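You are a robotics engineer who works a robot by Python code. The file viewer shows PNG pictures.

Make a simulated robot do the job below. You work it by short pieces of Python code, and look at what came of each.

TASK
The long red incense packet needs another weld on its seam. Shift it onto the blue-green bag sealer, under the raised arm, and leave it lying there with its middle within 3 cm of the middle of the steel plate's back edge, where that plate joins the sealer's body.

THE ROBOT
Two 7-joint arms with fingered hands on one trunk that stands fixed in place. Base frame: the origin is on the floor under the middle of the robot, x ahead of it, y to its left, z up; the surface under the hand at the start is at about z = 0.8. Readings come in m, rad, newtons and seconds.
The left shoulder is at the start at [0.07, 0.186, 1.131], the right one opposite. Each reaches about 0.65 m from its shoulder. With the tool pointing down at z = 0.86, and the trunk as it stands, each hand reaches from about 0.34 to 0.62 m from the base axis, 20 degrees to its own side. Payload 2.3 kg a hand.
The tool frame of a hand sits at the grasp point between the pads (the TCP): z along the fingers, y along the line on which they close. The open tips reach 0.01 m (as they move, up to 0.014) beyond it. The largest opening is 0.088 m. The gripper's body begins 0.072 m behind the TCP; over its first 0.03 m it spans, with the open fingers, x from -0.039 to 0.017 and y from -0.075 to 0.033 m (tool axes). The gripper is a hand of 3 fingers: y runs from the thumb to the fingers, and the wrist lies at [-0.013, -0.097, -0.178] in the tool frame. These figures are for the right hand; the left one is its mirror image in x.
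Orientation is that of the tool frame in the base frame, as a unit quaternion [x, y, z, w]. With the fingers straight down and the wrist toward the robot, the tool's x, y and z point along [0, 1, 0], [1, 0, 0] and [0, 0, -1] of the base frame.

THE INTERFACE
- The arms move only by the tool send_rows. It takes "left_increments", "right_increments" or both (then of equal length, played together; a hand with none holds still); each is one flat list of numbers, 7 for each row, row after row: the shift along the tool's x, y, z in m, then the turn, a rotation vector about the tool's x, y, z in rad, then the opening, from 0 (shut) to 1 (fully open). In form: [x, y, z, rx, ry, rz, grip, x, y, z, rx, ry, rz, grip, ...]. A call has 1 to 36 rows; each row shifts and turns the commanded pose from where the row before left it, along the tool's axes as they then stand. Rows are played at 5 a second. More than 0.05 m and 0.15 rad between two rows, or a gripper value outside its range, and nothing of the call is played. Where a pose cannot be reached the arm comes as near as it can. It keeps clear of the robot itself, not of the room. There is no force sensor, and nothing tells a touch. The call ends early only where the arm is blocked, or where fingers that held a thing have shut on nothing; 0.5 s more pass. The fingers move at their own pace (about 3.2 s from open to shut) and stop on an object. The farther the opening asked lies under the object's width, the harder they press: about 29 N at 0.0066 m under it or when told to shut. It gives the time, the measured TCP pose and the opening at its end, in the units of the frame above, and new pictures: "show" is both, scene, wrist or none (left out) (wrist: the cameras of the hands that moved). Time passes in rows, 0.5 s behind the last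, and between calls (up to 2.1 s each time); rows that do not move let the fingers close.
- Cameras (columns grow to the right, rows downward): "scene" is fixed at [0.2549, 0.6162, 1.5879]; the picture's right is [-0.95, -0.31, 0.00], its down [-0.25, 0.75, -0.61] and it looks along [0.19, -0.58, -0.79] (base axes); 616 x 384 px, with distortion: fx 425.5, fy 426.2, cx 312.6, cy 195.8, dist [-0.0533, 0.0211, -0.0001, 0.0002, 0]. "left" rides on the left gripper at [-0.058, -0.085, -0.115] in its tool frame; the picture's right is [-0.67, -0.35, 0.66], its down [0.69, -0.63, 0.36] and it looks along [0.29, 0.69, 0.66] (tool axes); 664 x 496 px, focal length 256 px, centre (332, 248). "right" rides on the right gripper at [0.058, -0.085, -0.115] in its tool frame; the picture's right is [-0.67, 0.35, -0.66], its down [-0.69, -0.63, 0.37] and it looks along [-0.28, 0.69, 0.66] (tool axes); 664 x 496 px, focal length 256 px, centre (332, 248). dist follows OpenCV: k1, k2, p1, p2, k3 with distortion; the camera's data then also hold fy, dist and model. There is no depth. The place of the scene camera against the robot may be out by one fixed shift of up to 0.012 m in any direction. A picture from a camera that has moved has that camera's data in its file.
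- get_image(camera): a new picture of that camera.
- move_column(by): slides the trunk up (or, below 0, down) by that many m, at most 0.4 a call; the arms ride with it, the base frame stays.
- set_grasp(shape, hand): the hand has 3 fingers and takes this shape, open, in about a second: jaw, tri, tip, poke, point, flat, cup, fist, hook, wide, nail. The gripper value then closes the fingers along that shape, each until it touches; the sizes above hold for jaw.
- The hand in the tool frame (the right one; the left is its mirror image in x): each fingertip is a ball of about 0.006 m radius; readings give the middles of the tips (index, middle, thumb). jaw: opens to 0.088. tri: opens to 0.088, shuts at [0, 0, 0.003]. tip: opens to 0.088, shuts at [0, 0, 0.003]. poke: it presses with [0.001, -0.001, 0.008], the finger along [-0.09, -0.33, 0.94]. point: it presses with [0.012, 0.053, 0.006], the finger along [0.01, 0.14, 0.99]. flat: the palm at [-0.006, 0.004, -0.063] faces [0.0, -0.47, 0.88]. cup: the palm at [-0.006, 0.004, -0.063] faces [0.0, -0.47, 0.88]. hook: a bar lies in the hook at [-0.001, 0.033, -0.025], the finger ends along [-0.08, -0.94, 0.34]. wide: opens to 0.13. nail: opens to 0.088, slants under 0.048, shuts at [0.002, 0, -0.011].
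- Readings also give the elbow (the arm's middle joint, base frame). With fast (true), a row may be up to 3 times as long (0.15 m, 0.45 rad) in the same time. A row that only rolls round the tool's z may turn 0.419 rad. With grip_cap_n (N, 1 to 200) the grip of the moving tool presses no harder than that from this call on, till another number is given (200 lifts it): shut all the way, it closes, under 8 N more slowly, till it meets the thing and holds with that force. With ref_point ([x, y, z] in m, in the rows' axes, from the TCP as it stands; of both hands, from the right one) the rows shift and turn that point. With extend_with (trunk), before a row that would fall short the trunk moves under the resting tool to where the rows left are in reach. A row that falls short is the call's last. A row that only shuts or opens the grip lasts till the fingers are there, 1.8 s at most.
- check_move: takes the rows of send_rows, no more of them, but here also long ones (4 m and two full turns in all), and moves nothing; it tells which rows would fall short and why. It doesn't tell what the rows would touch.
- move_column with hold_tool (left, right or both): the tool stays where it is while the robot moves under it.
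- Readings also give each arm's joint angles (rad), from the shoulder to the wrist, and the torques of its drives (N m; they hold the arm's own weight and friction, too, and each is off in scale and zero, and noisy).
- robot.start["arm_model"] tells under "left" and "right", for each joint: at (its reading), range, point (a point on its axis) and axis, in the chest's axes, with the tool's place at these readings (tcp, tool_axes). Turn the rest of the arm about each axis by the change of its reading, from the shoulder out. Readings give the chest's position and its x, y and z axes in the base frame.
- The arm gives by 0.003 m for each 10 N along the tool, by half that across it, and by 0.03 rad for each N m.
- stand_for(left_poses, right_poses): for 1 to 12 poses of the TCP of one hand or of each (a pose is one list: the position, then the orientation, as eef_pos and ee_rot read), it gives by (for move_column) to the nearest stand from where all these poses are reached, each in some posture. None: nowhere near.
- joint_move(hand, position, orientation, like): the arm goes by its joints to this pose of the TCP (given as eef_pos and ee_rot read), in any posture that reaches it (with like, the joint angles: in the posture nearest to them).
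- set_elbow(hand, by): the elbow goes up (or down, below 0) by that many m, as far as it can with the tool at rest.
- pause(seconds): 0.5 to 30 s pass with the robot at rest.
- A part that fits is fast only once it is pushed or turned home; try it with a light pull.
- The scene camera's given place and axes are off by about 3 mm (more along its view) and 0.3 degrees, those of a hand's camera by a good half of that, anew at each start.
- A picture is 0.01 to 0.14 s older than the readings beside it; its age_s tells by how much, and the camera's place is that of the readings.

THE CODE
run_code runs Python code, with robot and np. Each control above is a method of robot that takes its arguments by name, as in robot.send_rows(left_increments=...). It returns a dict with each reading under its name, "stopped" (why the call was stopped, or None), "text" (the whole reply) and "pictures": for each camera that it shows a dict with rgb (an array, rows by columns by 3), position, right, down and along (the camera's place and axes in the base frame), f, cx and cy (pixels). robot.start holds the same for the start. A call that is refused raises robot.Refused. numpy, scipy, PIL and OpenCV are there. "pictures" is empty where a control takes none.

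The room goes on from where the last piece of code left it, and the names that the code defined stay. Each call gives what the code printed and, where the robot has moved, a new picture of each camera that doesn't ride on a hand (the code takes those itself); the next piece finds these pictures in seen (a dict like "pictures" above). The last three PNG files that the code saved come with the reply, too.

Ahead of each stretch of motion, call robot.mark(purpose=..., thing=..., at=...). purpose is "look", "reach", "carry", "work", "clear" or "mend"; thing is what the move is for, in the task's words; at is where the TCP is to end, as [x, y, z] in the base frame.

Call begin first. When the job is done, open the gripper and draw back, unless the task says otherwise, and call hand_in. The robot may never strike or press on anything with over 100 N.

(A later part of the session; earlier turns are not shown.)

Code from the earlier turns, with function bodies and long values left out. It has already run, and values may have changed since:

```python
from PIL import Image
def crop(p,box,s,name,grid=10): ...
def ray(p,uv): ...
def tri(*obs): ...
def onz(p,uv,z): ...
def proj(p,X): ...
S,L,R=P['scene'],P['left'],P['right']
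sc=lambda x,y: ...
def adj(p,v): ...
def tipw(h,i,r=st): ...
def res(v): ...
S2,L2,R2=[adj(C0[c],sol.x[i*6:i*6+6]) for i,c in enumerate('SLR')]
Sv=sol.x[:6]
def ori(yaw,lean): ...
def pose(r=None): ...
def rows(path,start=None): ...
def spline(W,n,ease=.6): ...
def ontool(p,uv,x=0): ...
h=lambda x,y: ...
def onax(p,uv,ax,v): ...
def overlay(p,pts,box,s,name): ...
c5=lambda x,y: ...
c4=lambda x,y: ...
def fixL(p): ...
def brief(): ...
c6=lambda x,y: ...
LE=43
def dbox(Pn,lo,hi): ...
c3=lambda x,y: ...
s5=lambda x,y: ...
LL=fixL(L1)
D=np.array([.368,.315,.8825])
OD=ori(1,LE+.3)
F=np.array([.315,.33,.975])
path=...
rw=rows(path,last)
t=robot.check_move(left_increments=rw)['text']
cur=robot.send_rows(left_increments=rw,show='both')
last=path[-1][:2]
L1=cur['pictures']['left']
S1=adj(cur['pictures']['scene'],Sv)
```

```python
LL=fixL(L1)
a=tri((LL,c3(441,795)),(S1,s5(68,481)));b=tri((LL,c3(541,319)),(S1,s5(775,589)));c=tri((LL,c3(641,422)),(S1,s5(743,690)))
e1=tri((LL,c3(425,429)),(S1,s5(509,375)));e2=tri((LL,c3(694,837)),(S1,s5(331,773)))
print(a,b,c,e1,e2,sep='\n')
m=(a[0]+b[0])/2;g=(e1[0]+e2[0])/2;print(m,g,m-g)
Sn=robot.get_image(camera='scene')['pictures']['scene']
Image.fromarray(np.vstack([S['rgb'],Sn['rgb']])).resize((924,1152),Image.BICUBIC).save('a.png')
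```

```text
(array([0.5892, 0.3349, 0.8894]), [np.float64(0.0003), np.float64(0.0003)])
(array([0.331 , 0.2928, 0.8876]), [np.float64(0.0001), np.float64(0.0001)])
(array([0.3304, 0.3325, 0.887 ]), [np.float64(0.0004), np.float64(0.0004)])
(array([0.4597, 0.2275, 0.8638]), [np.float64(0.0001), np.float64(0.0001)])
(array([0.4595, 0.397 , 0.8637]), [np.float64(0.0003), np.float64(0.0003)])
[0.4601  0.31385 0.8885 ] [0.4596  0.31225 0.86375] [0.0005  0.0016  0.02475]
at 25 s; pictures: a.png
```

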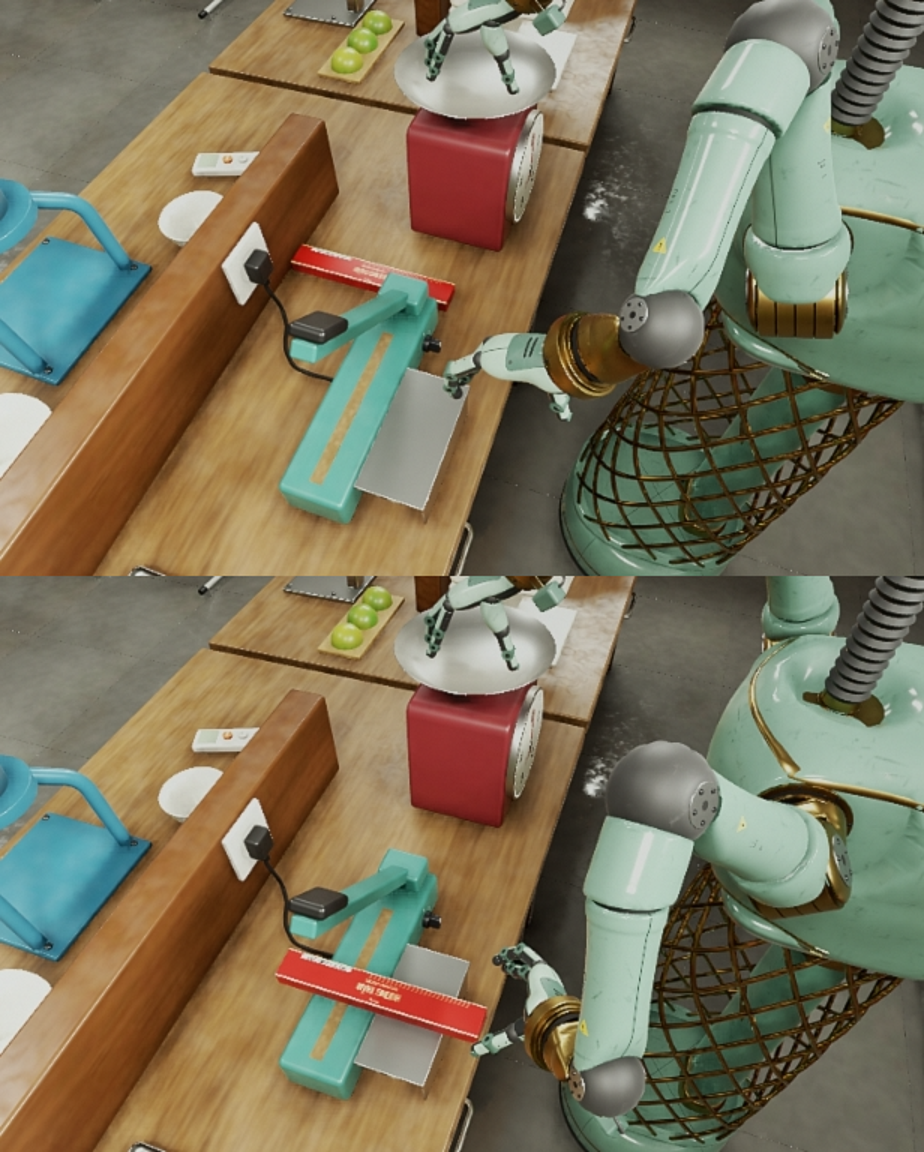

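Request:
hand_in()

```text
Handed in.
```

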